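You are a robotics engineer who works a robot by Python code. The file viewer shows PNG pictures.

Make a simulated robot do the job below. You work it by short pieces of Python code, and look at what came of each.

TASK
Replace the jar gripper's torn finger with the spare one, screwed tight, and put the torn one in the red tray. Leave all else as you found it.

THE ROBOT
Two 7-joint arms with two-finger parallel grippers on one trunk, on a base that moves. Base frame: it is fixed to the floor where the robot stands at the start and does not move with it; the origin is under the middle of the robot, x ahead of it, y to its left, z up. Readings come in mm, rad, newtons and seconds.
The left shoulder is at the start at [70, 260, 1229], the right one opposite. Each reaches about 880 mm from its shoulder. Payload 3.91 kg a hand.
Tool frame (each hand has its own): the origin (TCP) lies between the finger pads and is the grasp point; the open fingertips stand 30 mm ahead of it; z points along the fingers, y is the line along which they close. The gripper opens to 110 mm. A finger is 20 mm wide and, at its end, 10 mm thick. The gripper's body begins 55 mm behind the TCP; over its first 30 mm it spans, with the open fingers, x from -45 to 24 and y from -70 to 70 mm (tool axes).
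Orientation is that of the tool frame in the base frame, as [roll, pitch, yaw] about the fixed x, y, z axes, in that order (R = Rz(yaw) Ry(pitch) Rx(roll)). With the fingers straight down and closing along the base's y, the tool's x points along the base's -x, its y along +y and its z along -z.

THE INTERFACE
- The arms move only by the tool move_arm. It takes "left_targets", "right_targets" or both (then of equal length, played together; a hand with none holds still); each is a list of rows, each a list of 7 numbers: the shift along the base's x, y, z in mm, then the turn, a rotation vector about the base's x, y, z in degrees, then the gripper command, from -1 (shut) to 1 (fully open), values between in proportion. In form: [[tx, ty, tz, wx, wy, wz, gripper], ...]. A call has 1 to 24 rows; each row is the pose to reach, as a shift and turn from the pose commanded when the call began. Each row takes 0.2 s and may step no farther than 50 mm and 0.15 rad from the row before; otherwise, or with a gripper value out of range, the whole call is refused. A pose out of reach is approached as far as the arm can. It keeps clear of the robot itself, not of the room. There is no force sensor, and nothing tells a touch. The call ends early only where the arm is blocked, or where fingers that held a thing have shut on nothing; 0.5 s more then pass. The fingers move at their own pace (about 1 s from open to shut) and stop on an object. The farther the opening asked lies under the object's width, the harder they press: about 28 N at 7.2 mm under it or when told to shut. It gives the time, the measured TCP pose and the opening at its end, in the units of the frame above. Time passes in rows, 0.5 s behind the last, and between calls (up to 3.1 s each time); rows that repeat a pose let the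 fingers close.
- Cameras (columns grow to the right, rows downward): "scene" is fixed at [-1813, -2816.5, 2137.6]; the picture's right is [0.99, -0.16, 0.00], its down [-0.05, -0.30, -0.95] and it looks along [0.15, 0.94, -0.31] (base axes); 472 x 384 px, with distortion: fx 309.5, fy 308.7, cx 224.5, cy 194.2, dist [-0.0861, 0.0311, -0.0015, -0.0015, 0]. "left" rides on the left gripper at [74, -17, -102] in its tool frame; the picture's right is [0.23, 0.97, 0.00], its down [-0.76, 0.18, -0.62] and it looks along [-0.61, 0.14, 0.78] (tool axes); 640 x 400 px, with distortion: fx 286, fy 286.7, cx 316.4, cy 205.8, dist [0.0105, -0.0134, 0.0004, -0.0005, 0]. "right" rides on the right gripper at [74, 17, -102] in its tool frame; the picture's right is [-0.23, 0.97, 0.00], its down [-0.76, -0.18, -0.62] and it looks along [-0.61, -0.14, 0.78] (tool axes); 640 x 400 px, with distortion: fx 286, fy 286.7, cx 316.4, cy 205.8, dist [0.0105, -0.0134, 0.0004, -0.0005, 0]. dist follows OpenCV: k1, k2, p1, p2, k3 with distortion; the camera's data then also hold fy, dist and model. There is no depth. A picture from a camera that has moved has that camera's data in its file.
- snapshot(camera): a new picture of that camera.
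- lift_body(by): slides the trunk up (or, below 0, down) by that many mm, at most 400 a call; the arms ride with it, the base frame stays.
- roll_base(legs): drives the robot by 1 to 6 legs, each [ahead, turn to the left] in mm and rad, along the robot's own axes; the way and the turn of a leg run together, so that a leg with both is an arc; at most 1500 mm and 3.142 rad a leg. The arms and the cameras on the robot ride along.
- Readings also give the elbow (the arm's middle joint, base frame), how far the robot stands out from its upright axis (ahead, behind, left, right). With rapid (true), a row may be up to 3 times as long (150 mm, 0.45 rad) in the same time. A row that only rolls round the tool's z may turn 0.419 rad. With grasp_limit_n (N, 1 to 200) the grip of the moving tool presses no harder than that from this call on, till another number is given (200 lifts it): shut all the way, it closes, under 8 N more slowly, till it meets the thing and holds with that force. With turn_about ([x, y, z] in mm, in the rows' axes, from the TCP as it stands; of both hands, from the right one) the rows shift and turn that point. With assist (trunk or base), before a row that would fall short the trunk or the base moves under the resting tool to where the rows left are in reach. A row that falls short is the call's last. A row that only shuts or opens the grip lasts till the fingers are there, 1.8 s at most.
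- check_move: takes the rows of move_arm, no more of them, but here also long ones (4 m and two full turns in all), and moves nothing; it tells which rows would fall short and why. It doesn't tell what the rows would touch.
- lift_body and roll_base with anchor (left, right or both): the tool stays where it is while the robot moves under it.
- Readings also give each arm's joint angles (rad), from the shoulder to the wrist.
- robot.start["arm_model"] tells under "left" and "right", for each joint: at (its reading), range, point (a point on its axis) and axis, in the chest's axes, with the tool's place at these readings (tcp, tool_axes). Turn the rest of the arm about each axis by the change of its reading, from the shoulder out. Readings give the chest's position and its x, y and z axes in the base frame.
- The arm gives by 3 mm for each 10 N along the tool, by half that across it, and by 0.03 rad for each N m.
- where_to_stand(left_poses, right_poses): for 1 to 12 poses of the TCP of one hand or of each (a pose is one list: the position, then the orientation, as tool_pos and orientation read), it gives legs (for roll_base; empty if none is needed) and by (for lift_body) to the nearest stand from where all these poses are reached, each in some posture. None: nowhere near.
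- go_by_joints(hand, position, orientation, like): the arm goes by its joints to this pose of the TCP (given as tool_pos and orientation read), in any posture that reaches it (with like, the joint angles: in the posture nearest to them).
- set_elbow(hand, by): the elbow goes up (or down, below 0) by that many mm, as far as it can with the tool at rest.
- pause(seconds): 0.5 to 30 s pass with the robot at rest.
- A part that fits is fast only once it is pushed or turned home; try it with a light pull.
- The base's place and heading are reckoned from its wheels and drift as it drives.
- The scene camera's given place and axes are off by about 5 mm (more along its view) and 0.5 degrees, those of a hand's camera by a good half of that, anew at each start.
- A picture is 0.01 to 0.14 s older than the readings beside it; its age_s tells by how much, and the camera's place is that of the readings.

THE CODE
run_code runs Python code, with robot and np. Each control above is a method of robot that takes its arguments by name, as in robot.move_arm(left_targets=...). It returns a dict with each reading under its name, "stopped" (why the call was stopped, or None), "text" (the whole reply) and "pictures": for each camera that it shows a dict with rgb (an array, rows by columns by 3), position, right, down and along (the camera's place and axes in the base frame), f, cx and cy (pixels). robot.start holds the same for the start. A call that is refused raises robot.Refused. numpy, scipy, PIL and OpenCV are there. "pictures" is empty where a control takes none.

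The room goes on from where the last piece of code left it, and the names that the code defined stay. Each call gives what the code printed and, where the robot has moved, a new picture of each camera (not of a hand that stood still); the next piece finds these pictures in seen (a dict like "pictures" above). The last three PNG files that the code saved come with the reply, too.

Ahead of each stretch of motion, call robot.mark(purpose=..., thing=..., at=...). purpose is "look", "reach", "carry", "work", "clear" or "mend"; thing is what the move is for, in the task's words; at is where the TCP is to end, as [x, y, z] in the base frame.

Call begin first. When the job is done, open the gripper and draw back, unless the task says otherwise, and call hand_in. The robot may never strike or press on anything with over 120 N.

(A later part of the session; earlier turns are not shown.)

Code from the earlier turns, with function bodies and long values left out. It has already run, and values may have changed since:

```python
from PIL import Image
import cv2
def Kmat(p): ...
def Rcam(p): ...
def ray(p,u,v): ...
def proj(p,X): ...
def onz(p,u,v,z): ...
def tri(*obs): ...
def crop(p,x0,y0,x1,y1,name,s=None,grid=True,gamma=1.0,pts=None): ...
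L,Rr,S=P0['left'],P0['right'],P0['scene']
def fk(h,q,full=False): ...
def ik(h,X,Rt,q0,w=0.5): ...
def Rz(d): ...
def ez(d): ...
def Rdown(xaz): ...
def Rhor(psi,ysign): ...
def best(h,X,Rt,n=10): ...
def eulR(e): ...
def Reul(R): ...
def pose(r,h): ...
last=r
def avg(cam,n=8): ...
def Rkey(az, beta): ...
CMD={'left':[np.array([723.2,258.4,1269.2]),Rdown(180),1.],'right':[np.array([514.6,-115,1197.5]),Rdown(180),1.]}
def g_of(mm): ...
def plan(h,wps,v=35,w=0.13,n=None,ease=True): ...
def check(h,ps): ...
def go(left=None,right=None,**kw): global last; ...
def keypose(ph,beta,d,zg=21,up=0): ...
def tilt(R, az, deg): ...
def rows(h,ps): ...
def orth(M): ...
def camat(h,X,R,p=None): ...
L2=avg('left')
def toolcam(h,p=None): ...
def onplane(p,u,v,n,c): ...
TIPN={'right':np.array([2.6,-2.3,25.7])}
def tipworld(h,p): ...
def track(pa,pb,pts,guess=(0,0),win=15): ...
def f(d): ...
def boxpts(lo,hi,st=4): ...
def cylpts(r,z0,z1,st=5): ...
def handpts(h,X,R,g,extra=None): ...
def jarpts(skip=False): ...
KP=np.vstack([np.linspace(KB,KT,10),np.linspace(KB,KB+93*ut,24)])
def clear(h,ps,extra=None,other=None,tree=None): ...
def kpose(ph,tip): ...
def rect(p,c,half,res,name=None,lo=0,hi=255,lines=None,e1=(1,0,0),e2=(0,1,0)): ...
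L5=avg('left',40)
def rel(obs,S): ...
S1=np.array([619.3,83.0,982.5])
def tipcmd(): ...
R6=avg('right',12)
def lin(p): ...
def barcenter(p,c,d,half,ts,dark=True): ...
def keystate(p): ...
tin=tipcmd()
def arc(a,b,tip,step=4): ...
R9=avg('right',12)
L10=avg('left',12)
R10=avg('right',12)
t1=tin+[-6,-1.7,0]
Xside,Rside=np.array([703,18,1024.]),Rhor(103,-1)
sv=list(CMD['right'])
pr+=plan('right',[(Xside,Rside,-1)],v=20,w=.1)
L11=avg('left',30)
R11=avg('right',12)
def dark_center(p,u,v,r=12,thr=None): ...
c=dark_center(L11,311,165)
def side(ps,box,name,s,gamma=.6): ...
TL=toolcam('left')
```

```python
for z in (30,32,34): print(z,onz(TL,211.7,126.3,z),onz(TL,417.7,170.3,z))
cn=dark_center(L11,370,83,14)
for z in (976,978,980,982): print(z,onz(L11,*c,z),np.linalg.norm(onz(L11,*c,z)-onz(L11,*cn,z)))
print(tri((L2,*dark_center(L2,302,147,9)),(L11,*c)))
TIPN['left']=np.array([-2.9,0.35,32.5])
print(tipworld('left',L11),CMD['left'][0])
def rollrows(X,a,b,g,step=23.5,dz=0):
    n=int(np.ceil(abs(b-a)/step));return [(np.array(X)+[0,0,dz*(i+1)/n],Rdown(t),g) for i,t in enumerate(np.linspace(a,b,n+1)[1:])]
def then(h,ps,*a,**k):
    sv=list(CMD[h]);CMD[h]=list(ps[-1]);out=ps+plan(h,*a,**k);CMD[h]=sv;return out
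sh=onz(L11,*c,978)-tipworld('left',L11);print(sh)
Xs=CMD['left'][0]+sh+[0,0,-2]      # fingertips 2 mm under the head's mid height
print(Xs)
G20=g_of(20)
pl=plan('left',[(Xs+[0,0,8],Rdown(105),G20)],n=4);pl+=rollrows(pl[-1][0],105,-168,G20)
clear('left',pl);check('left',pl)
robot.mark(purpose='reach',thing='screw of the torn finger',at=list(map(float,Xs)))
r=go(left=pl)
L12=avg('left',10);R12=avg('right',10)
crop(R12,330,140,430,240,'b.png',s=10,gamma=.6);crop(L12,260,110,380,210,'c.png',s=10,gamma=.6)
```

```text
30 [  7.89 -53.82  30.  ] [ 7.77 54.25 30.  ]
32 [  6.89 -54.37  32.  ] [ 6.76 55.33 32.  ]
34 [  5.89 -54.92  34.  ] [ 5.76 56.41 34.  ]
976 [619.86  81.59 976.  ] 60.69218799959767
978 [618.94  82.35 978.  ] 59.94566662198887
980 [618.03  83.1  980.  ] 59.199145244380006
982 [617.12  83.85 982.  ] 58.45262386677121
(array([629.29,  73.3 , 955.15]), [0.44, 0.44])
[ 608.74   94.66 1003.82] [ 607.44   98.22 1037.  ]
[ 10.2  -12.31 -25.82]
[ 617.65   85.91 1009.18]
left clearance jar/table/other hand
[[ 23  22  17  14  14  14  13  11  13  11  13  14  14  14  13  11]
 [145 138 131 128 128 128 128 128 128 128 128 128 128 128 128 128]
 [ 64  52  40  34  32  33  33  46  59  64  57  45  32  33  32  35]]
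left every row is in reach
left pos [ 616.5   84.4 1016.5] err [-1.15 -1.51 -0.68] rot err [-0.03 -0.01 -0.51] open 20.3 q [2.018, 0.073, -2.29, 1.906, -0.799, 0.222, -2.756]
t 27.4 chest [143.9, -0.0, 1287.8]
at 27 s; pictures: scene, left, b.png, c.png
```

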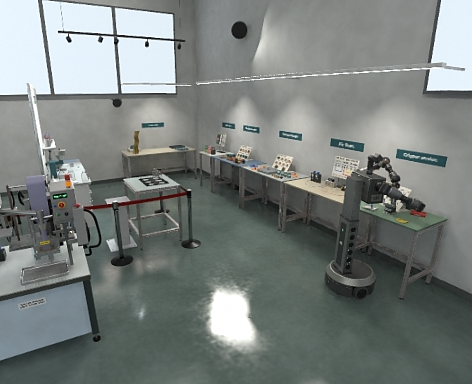

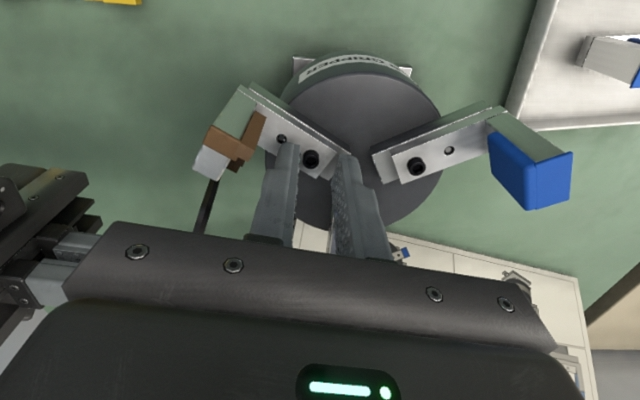

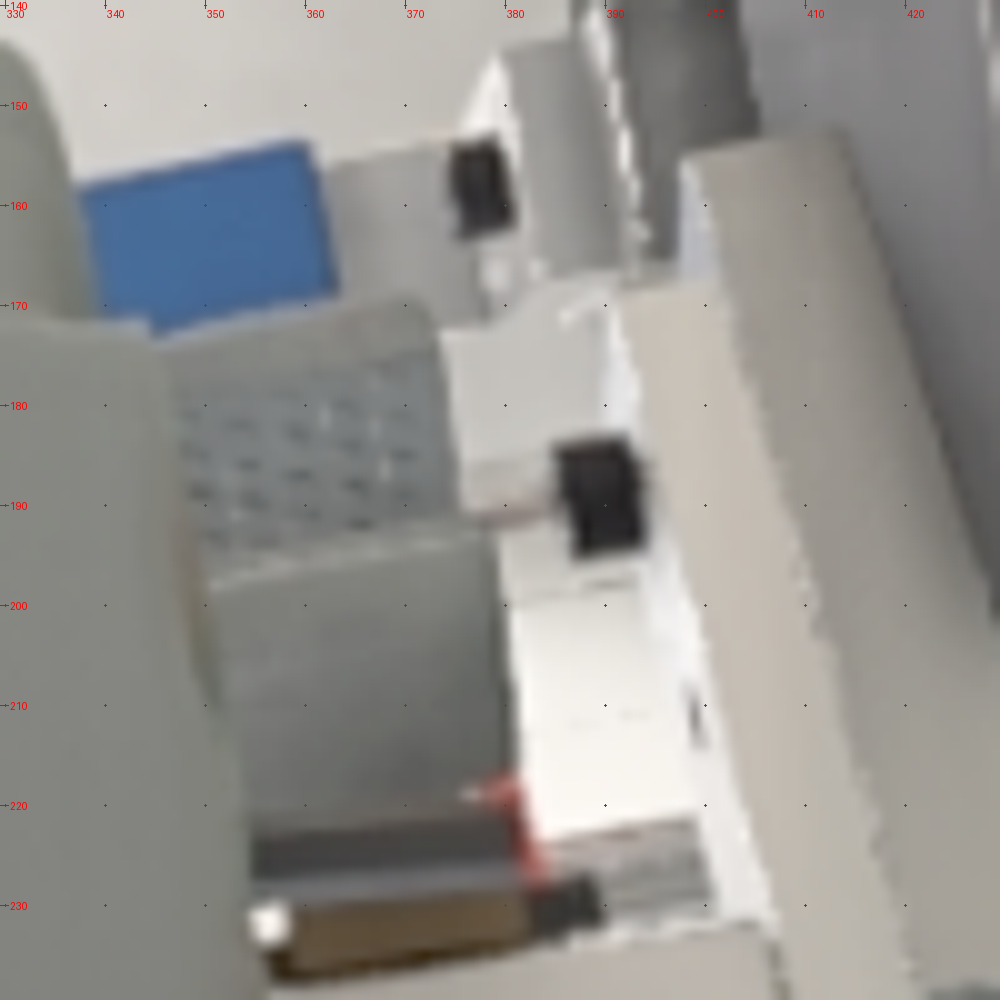

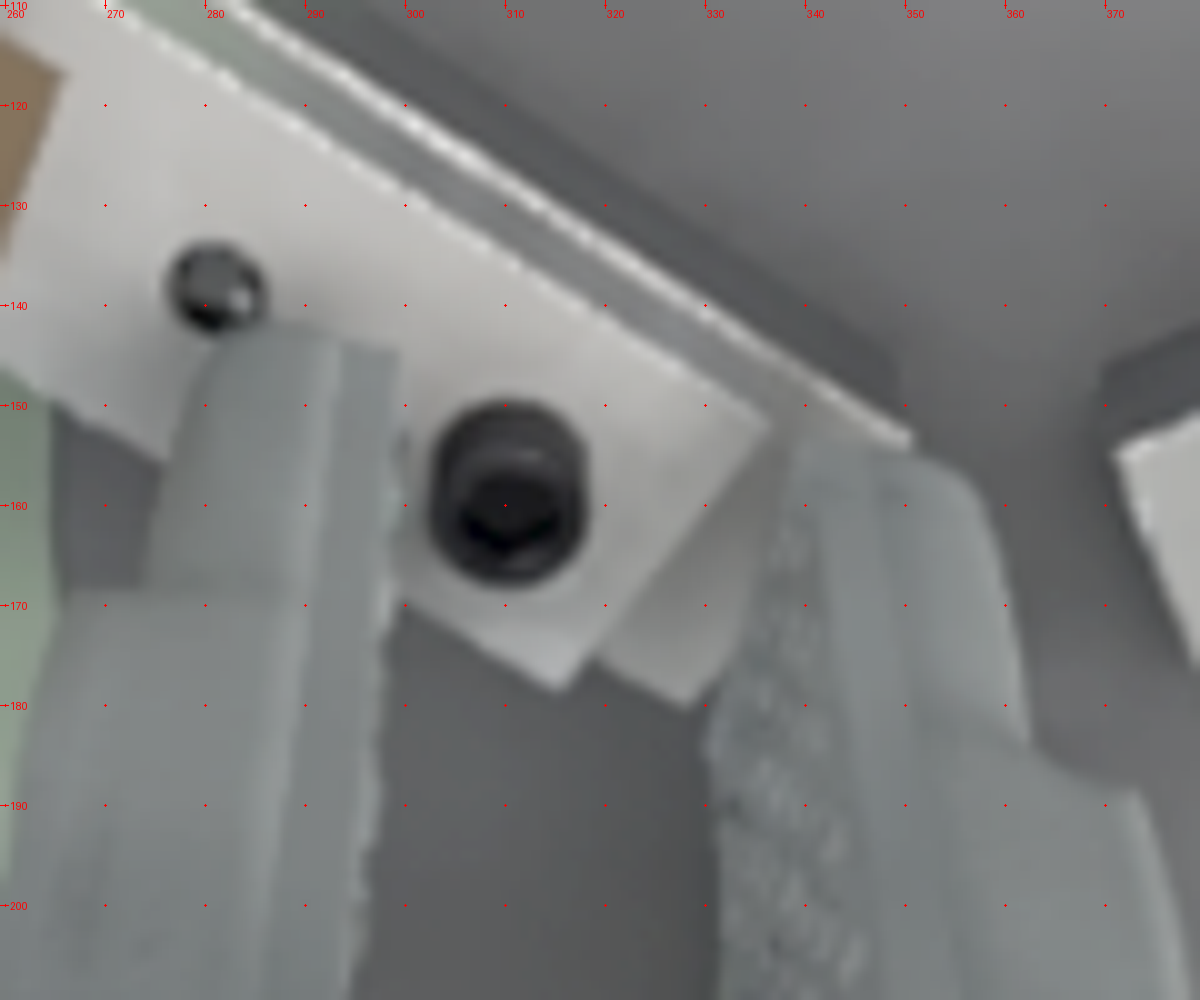

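```python
TIPN['left']=np.array([-2.9,0.45,32.7]);UVL=proj(TL,TIPN['left']);print(UVL)
D,e=rel([(L12,(310.4,158.8),-3,UVL),(R12,(389.5,189.1),-3,(377.6,193.7))],S1);print(D,e)
Xs=CMD['left'][0]-D*[.8,.8,1]+[0,0,-4.5]
robot.mark(purpose='reach',thing='screw of the torn finger',at=list(map(float,Xs)))
r=go(left=plan('left',[(Xs,None,G20)],n=3))
L13=avg('left',10);R13=avg('right',10)
crop(R13,350,160,430,230,'b.png',s=12,gamma=.6);crop(L13,280,130,360,200,'c.png',s=12,gamma=.6)
```

```text
[315.89 164.74]
[-3.45  1.56  6.84] [-0.34 -0.75 -0.77 -1.02]
left pos [ 620.3   84.  1006.7] err [-0.11 -0.66  0.85] rot err [ 0.01  0.12 -0.22] open 20.3 q [1.991, 0.065, -2.3, 1.88, -0.796, 0.211, -2.765]
t 28.3 chest [144.3, 0.1, 1287.9]
at 28 s; pictures: scene, left, b.png, c.png
```

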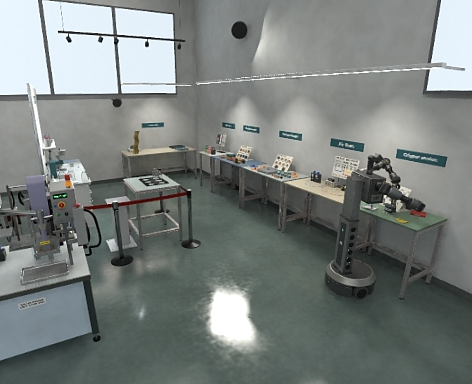

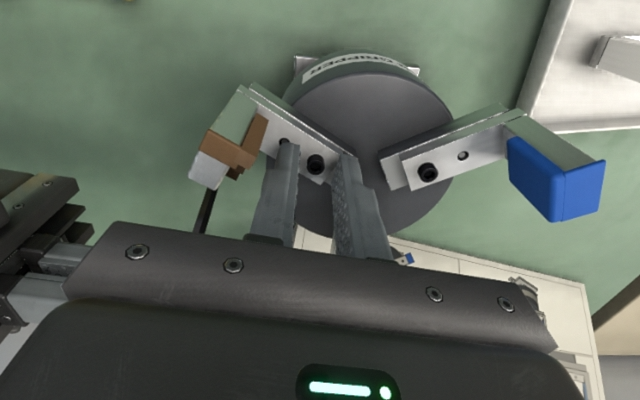

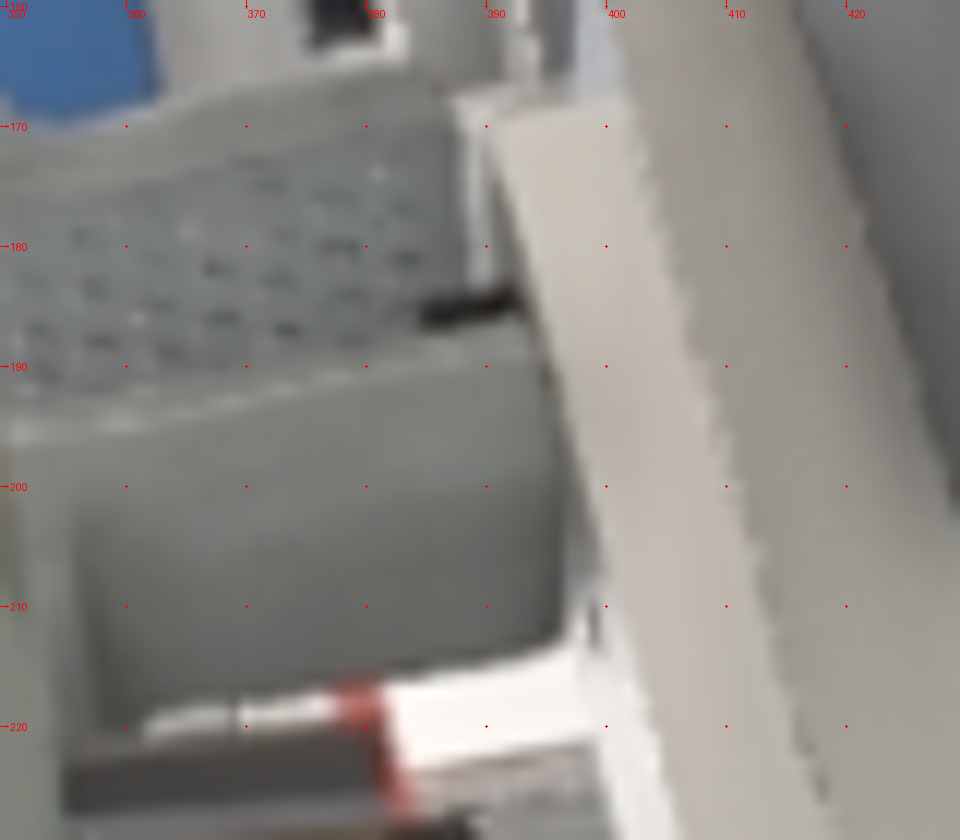

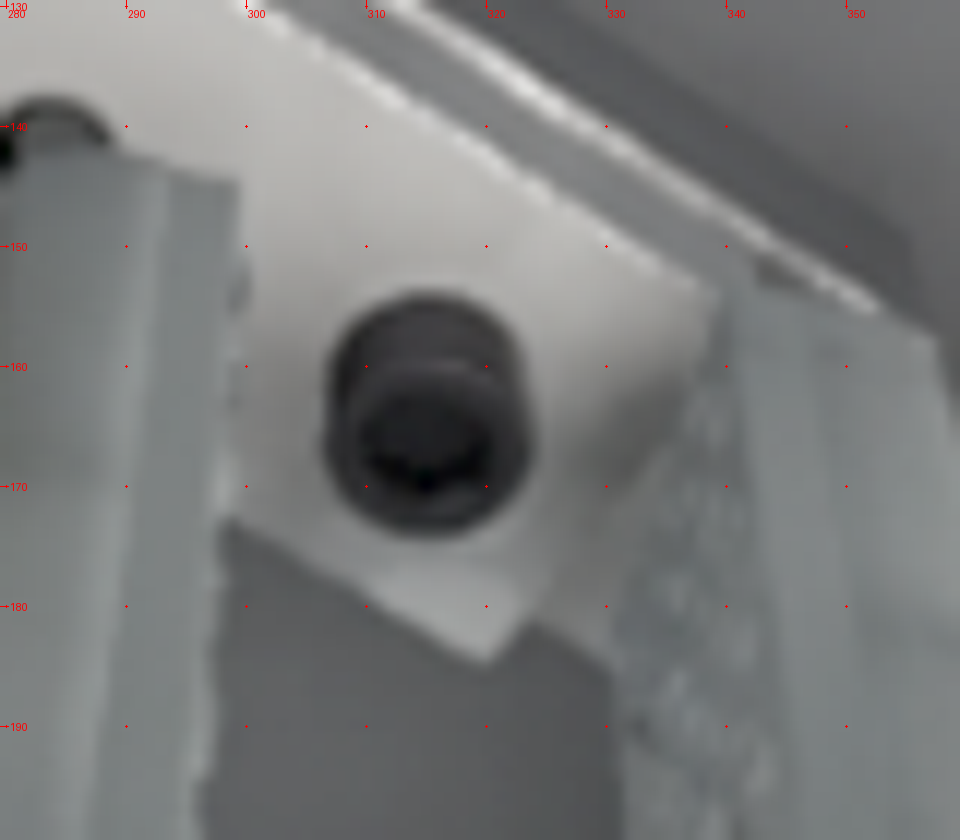

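```python
Xs=Xs+[-.5,-.1,0]
robot.mark(purpose='work',thing='screw of the torn finger',at=list(map(float,Xs)))
r=go(left=[(Xs,Rdown(-168),g_of(16)),(Xs,Rdown(-168),-1)]+rollrows(Xs,-168,-78,-1,step=18))
L14=avg('left',16);R14=avg('right',10)
side([L13,L14],(285,135,345,195),'a.png',12,.5);crop(R14,350,160,430,230,'b.png',s=12,gamma=.6)
```

```text
left pos [ 617.5   84.5 1005.8] err [-2.41 -0.06 -0.05] rot err [-0.15 -0.13  0.08] open 8.4 q [1.888, 0.14, -2.122, 1.869, -1.002, 0.157, -1.243]
t 30.6 chest [144.3, 0.1, 1288.2]
at 31 s; pictures: scene, left, a.png, b.png
```

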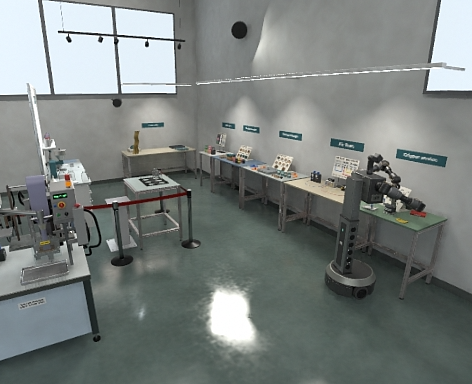

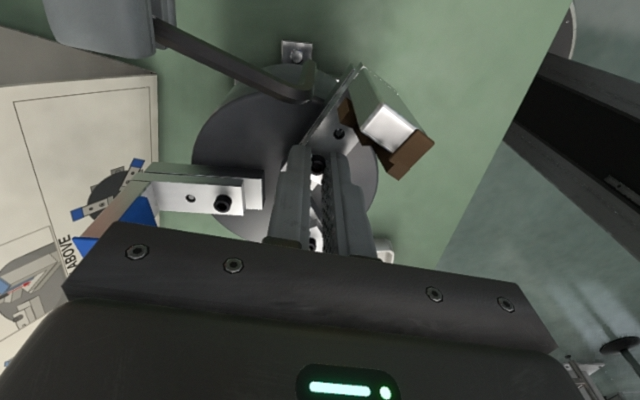

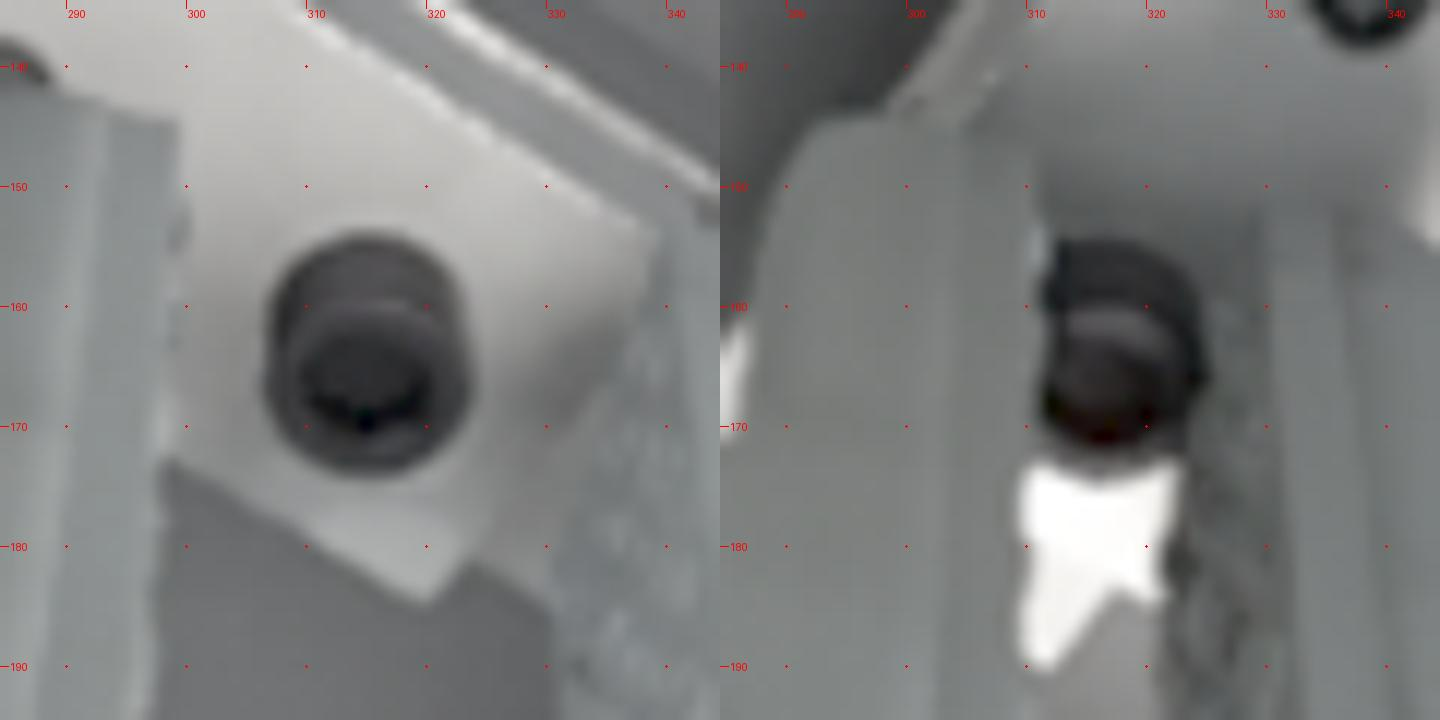

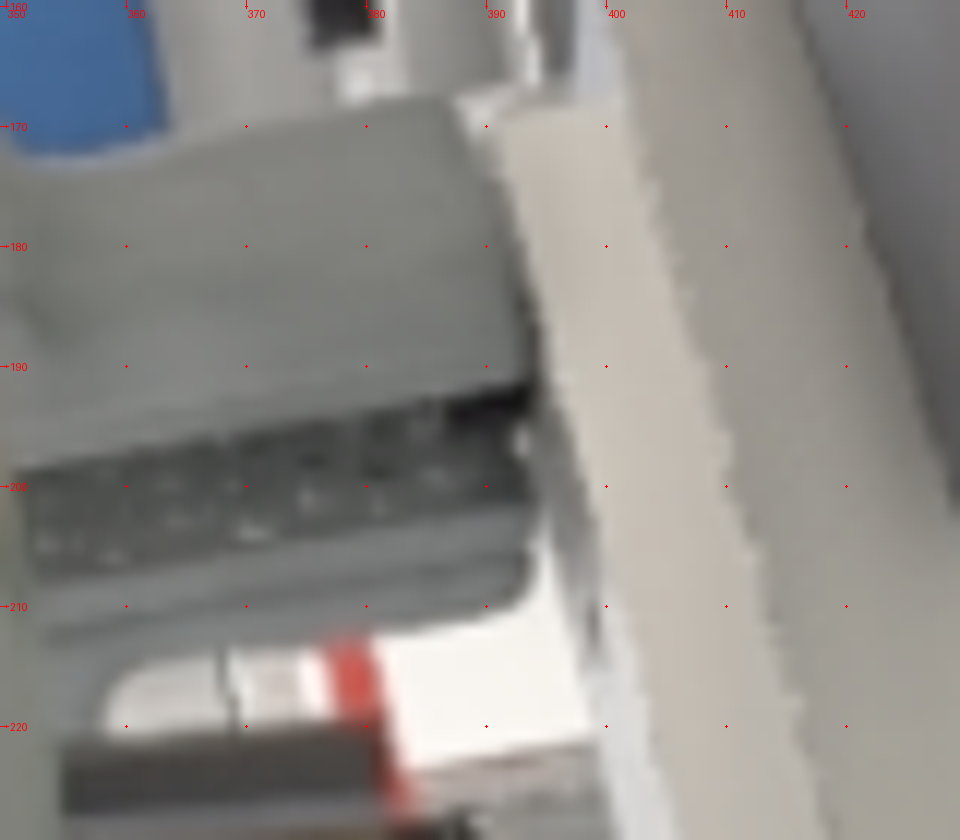

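```python
L14=avg('left',40)
def rtool(h,p,uv,z,hi=45,half=7,res=.025):
    q=toolcam(h,p);return rect(q,onz(q,*uv,z),half,res,hi=hi,e1=(1,0,0),e2=(0,-1,0))
Image.fromarray(np.hstack([rtool('left',L13,(315.2,166.6),28.2),rtool('left',L14,(316.3,167.2),28.2,hi=35)])).save('a.png')
```

```text
at 31 s; pictures: a.png
```

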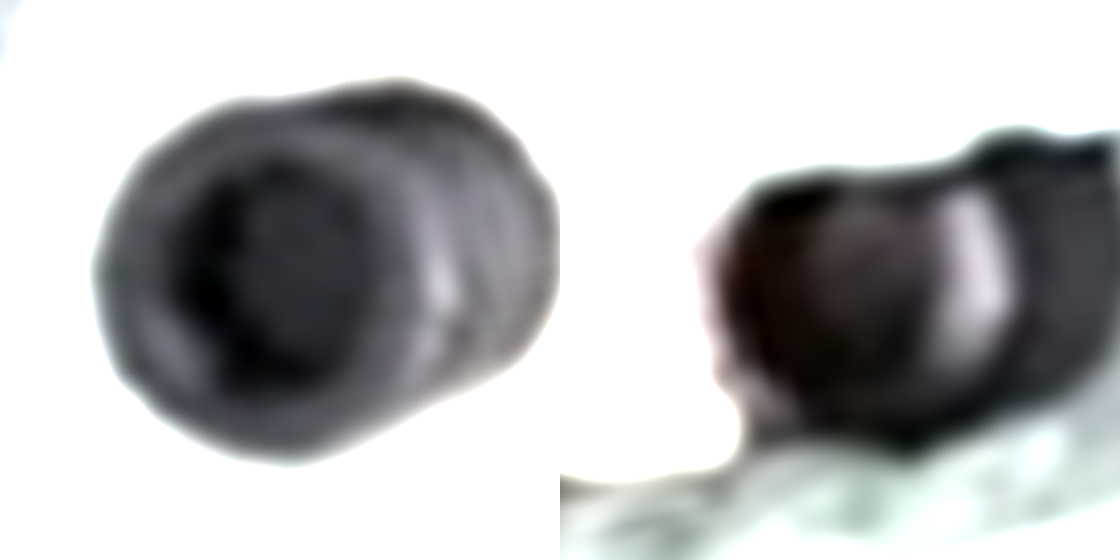

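```python
Xs=Xs+[-.7,0,0]
pl=rollrows(Xs,-78,152,-1,step=23,dz=.8);Xs=pl[-1][0];pl+=[(Xs,Rdown(152),-1),(Xs,Rdown(152),g_of(18))]
r=go(left=pl)
L15=avg('left',24);R15=avg('right',10)
side([L13,L15],(285,135,345,195),'a.png',12,.5);side([R12,R15],(365,160,420,220),'b.png',12)
def screwtop(p,u,v,hi=50):
    c=dark_center(p,u,v,13);o,d=ray(p,*c);X=onz(p,*c,975.5);return rect(p,X+[0,0,3],8,.03,hi=hi)
Image.fromarray(np.hstack([screwtop(L11,310,165),screwtop(L12,310,159),screwtop(L15,316,164)])).save('c.png')
```

```text
left pos [ 618.1   84.4 1005.2] err [-1.11 -0.16 -1.45] rot err [-0.31 -0.03  0.29] open 18.4 q [1.754, 0.201, -1.911, 1.847, -1.229, 0.093, 2.717]
t 33.5 chest [144.0, 0.1, 1288.0]
at 33 s; pictures: scene, left, a.png, b.png, c.png
```

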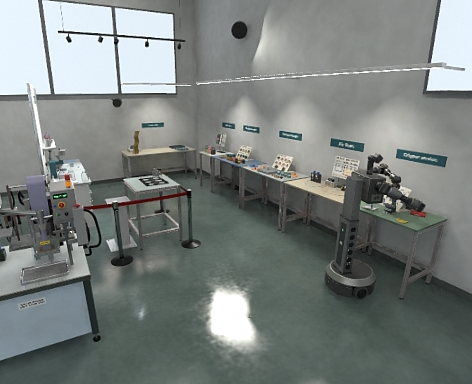

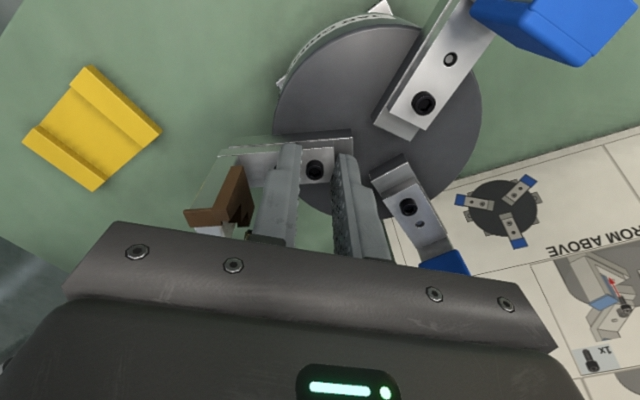

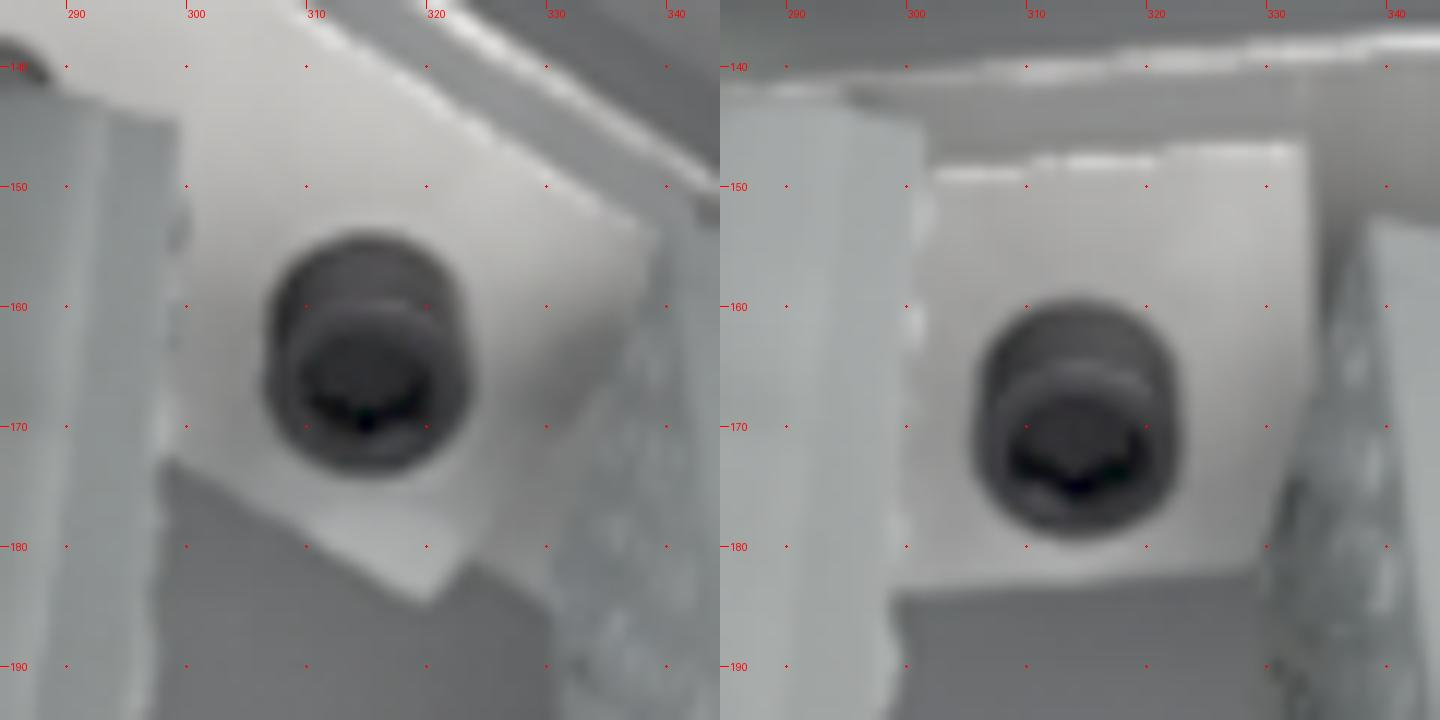

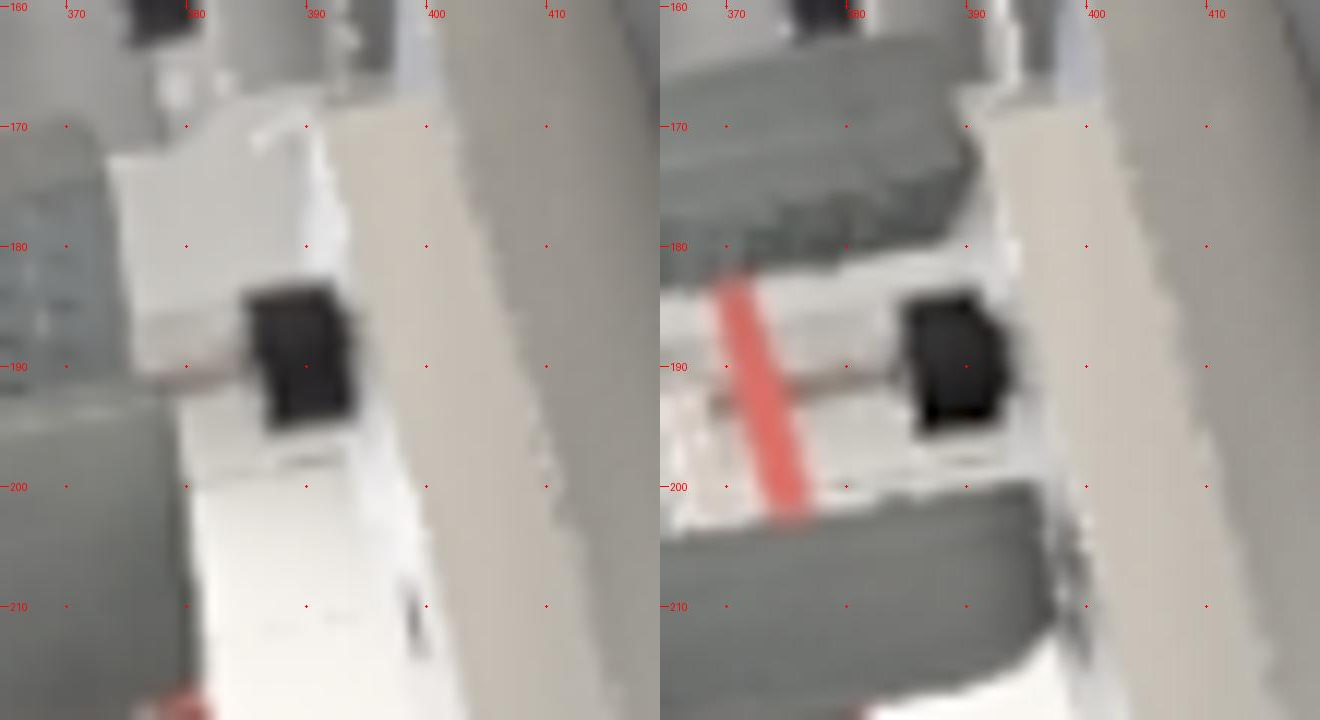

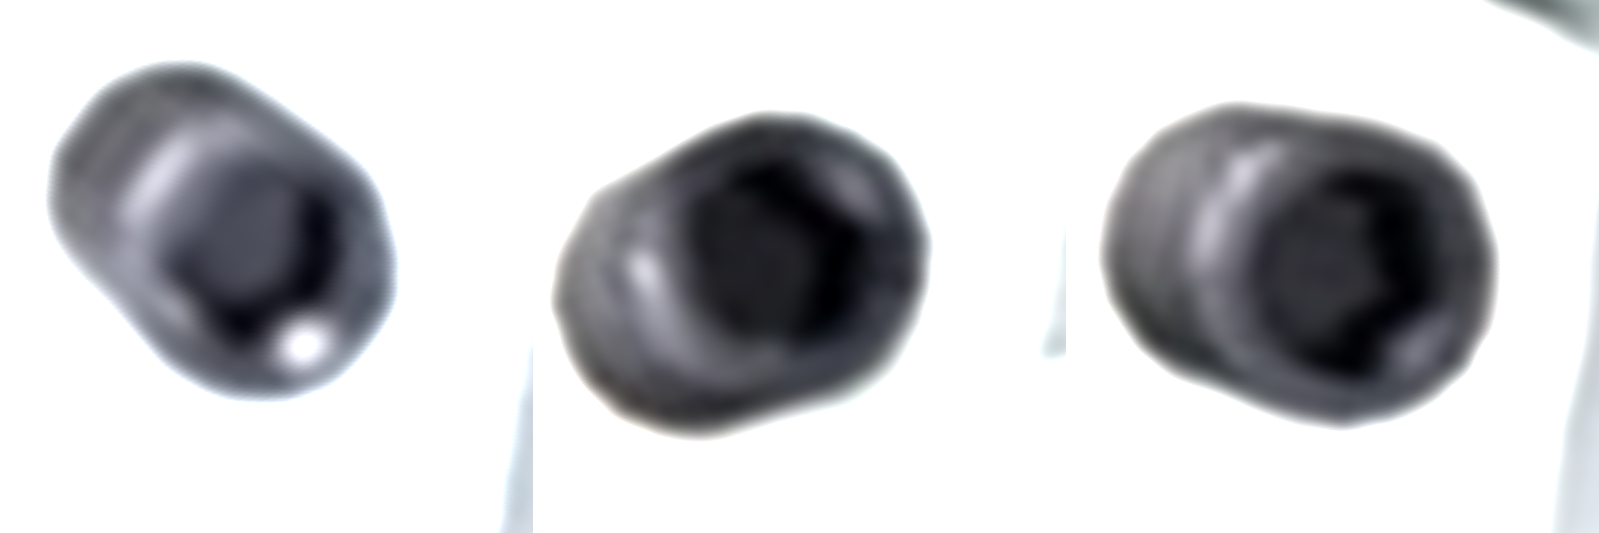

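```python
from scipy.ndimage import map_coordinates,gaussian_filter1d
def shift(pa,pb,box):
    x0,y0,x1,y1=box;a=pa['f32'].mean(2)[y0:y1,x0:x1].copy();b=pb['f32'].mean(2)[y0:y1,x0:x1].copy()
    gm=lambda z:np.hypot(cv2.Sobel(np.sqrt(z),cv2.CV_32F,1,0),cv2.Sobel(np.sqrt(z),cv2.CV_32F,0,1))
    _,M=cv2.findTransformECC(gm(a),gm(b),np.eye(2,3,dtype=np.float32),cv2.MOTION_TRANSLATION,(3,80,1e-5),None,3);return M[:,2]
o,d=ray(R12,389.5,189.1);SR=o+d*((S1-[0,0,3]-o)@d)+[0,0,3]
def headtop(p):
    sh=shift(R12,p,(398,100,470,235));hs=np.arange(-8,22,.05);g=p['f32'].mean(2);pr=0
    for lat in (-3.2,-2.6,2,2.6,3.2):
        uv=proj(R12,SR+lat*ez(50)+hs[:,None]*[0,0,1])+sh;pr=pr+map_coordinates(g,[uv[:,1],uv[:,0]],order=1)/5
    i=np.argmin(pr);th=(pr[i]+np.median(pr[i+100:i+160]))/2;j=i+np.argmax(pr[i:]>th);return round(hs[j],2)
print(headtop(R11),headtop(R12),headtop(R15));H0=headtop(R11)
Z0=1006.3;XY=np.array([620.4,83.8]);G18=g_of(18)
def out_stroke(h):
    X=np.r_[XY,Z0+h-min(h,1.5)*.6]
    pl=[(X+[0,0,.5],Rdown(148),G18)]+rollrows(X+[0,0,.5],148,-168,G18)+[(X,Rdown(-170),G18),(X,Rdown(-170),-1)]
    go(left=pl)
    pl=rollrows(X,-170,154,-1,dz=1.6);go(left=pl)
    Rp=avg('right',4);Lp=avg('left',4);hh=headtop(Rp)-H0;print('head up',hh);return hh,Lp,Rp
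robot.mark(purpose='work',thing='screw of the torn finger',at=[620.4,83.8,1009.])
h,La,Ra=out_stroke(1.0)
side([La],(285,135,345,195),'a.png',10,.5);side([Ra],(365,160,420,220),'b.png',10)
```

```text
-0.15 -0.05 0.7
left pos [ 619.4   83.4 1006.9] err [-1.  -0.4  0.2] rot err [ 0.09  0.02 -0.11] open 8.7 q [1.969, 0.08, -2.255, 1.876, -0.846, 0.202, -2.812]
t 37.5 chest [143.7, 0.1, 1289.2]
left pos [ 620.1   83.9 1008.6] err [-0.3  0.1  0.3] rot err [-0.11 -0.01 -0.05] open 8.7 q [1.749, 0.199, -1.894, 1.836, -1.248, 0.094, 2.742]
t 40.8 chest [143.5, -0.1, 1288.8]
head up 2.1
at 41 s; pictures: scene, left, a.png, b.png
```

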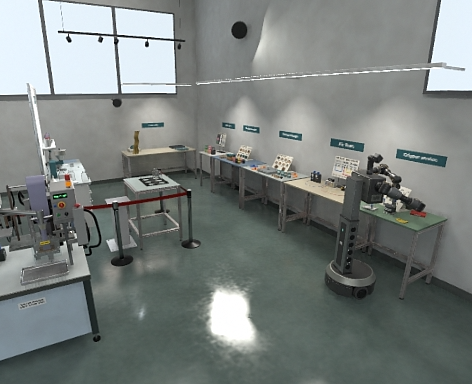

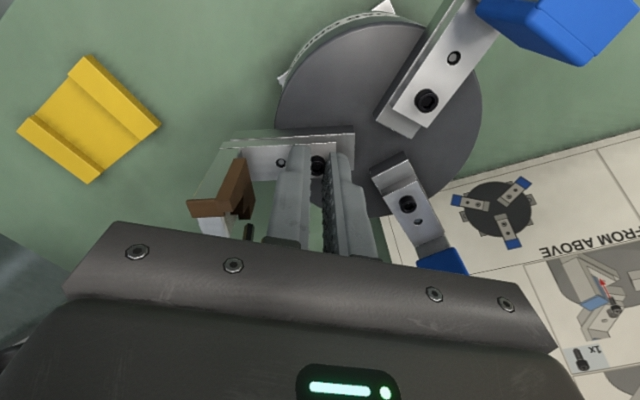

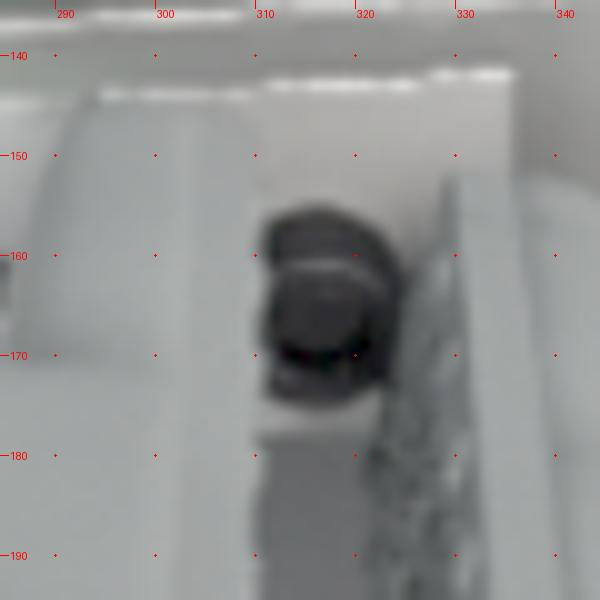

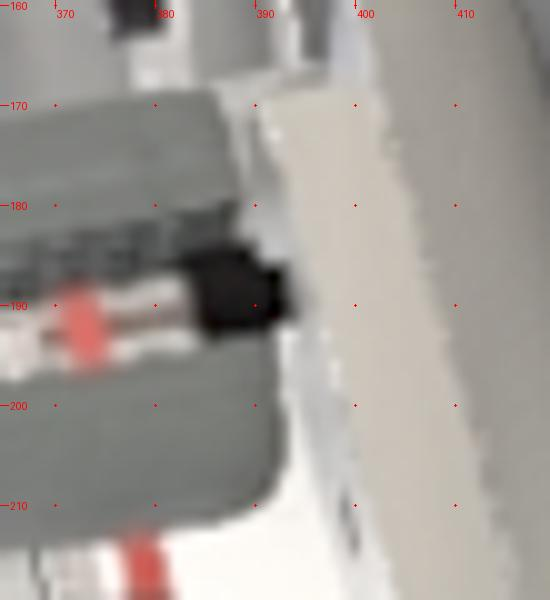

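```python
def out_stroke(h,dz=3.0):
    X=np.r_[XY,Z0+h-1.2]
    pl=[(CMD['left'][0],CMD['left'][1],G18)]+rollrows(X+[0,0,.5],154,148,G18)+rollrows(X+[0,0,.5],148,-168,G18)+[(X,Rdown(-170),G18),(X,Rdown(-170),-1)]
    go(left=pl)
    pl=rollrows(X,-170,150,-1,dz=1.3)+[(X+[0,0,dz],Rdown(154),-1)];go(left=pl)
    Rp=avg('right',4);Lp=avg('left',4);hh=headtop(Rp)-H0;print('head up',hh);return hh,Lp,Rp
HT=1.8
h,La,Ra=out_stroke(HT);HT+=.9
side([La],(285,135,345,195),'a.png',10,.5);side([Ra],(365,160,420,220),'b.png',10)
```

```text
left pos [ 620.5   82.9 1006.6] err [ 0.1 -0.9 -0.3] rot err [-0.03 -0.01 -0.17] open 8.4 q [1.991, 0.065, -2.297, 1.88, -0.798, 0.211, -2.8]
t 45.4 chest [143.8, 1.2, 1286.2]
left pos [ 619.5   82.7 1006.9] err [-0.9 -1.1 -3. ] rot err [-0.03  0.4  -0.1 ] open 8.4 q [1.765, 0.194, -1.916, 1.836, -1.222, 0.11, 2.744]
t 48.8 chest [144.1, 1.1, 1285.9]
head up 2.4
at 49 s; pictures: scene, a.png, b.png
```

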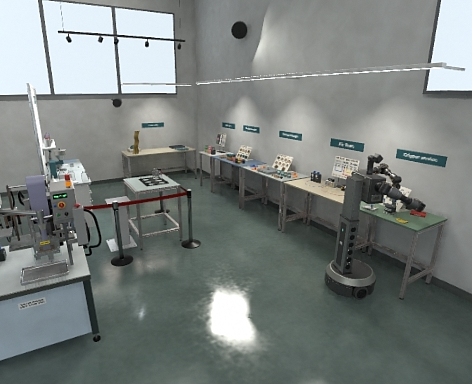

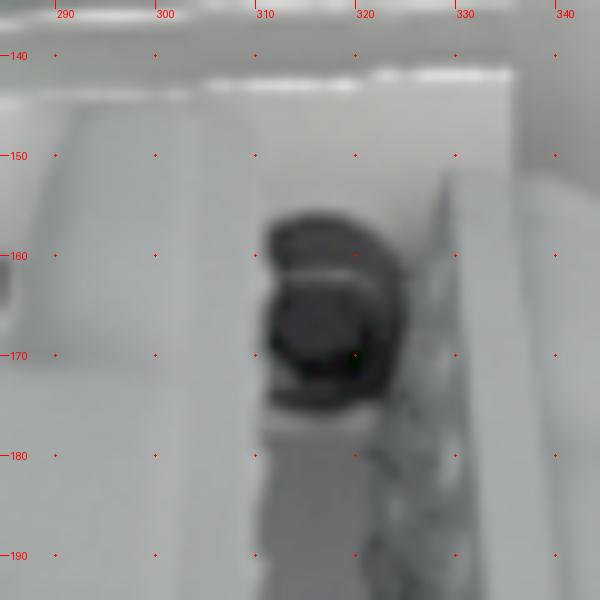

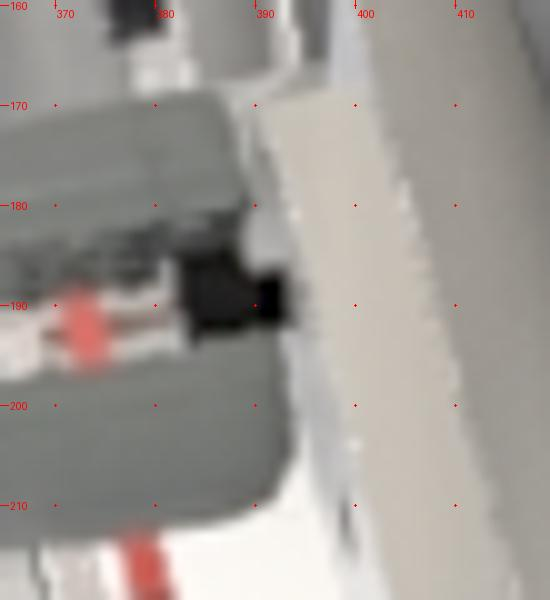

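```python
for k in range(3):
    h,La,Ra=out_stroke(HT);HT+=.9
    ez_=last['left_tool_pos'][2]-CMD['left'][0][2];print('expected',HT,'zerr',ez_)
    if h>HT+.8 or ez_>-.8 or h<HT-1: break
side([La],(285,135,345,195),'a.png',10,.5);side([Ra],(365,160,420,220),'b.png',10)
```

```text
left pos [ 619.1   83.2 1007.3] err [-1.3 -0.6 -0.5] rot err [-0.19 -0.09 -0.28] open 9.0 q [1.983, 0.079, -2.271, 1.883, -0.826, 0.204, -2.806]
t 53.5 chest [143.8, 1.0, 1286.2]
left pos [ 618.6   83.  1009.3] err [-1.8 -0.8 -1.5] rot err [0.11 0.14 0.18] open 8.6 q [1.758, 0.194, -1.908, 1.838, -1.236, 0.101, 2.751]
t 56.9 chest [144.2, 0.7, 1289.9]
head up 3.75
expected 3.6 zerr -1.5
left pos [ 618.5   83.2 1009.4] err [-1.9 -0.6  0.7] rot err [-0.04  0.05 -0.28] open 9.1 q [1.976, 0.082, -2.257, 1.878, -0.843, 0.208, -2.81]
t 61.9 chest [143.3, 1.1, 1288.5]
left pos [ 619.4   82.4 1009. ] err [-1.  -1.4 -2.7] rot err [-0.19  0.22 -0.33] open 9.0 q [1.758, 0.199, -1.895, 1.841, -1.244, 0.103, 2.744]
t 65.2 chest [144.8, -0.3, 1288.0]
head up 4.800000000000001
expected 4.5 zerr -2.699999999999932
left pos [ 619.9   82.9 1010.2] err [-0.5 -0.9  0.6] rot err [-0.07  0.22 -0.17] open 8.4 q [1.99, 0.073, -2.278, 1.874, -0.82, 0.22, -2.808]
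t 70.2 chest [143.4, 0.5, 1288.5]
left pos [ 618.2   83.3 1013.2] err [-2.2 -0.5  0.6] rot err [0.11 0.01 0.18] open 8.4 q [1.77, 0.195, -1.908, 1.847, -1.234, 0.105, 2.759]
t 73.7 chest [143.3, -0.4, 1288.6]
head up 7.45
expected 5.4 zerr 0.6000000000001364
at 74 s; pictures: scene, left, a.png, b.png
```

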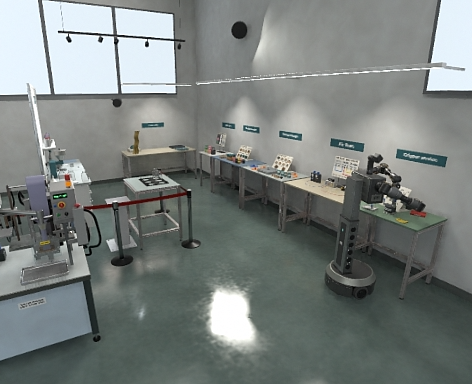

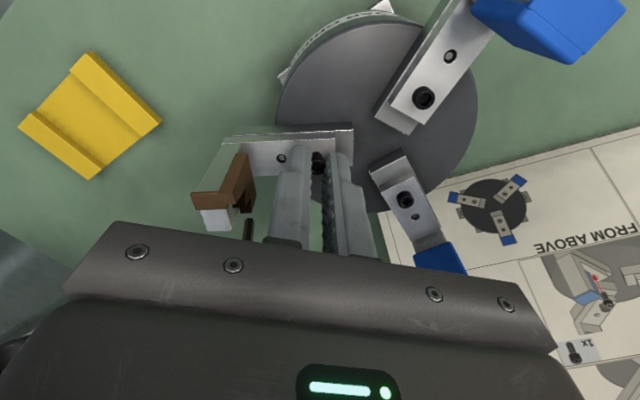

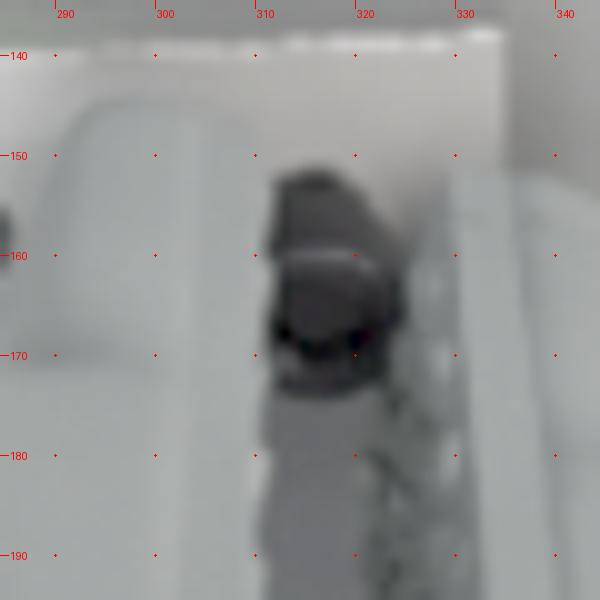

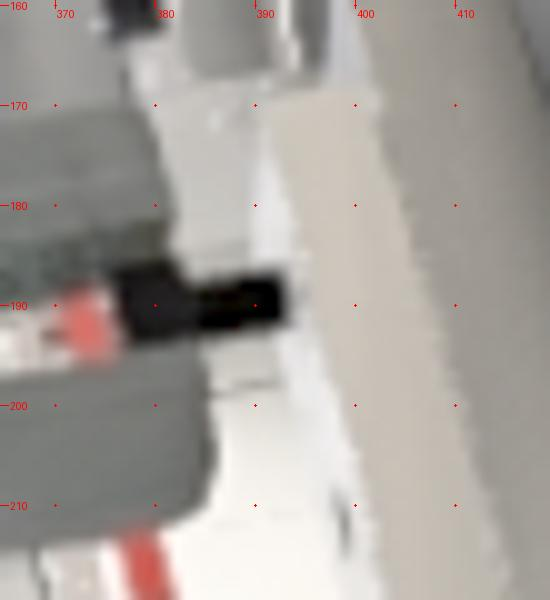

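```python
X=CMD['left'][0].copy();Lfree,Rfree=La,Ra
robot.mark(purpose='carry',thing='screw',at=list(map(float,X+[0,0,16])))
r=go(left=[(X+[0,0,z],Rdown(154),-1) for z in (2,5,9,13,16)])
L16=avg('left',16);R16=avg('right',10)
crop(L16,250,100,370,190,'a.png',s=10,gamma=.5);crop(R16,335,160,420,220,'b.png',s=14,gamma=.6)
print(tri((L12,580,66),(L13,592,62)), [onz(L12,*uv,869) for uv in [(582,66),(594,35),(632,82),(640,40)]],onz(Rr,632,90,869))
crop(L12,500,0,640,140,'c.png',s=7)
```

```text
left pos [ 620.8   82.8 1028.3] err [ 0.4 -1.  -0.3] rot err [0.11 0.01 0.07] open 8.4 q [1.796, 0.199, -1.888, 1.854, -1.25, 0.134, 2.761]
t 75.1 chest [143.3, -0.5, 1288.6]
(array([503.9 , 278.61, 855.85]), [2.6, 2.6]) [array([506.22, 271.75, 869.  ]), array([487.23, 259.94, 869.  ]), array([495.45, 322.43, 869.  ]), array([472.58, 296.61, 869.  ])] [493.1  268.49 869.  ]
at 75 s; pictures: scene, left, a.png, b.png, c.png
```

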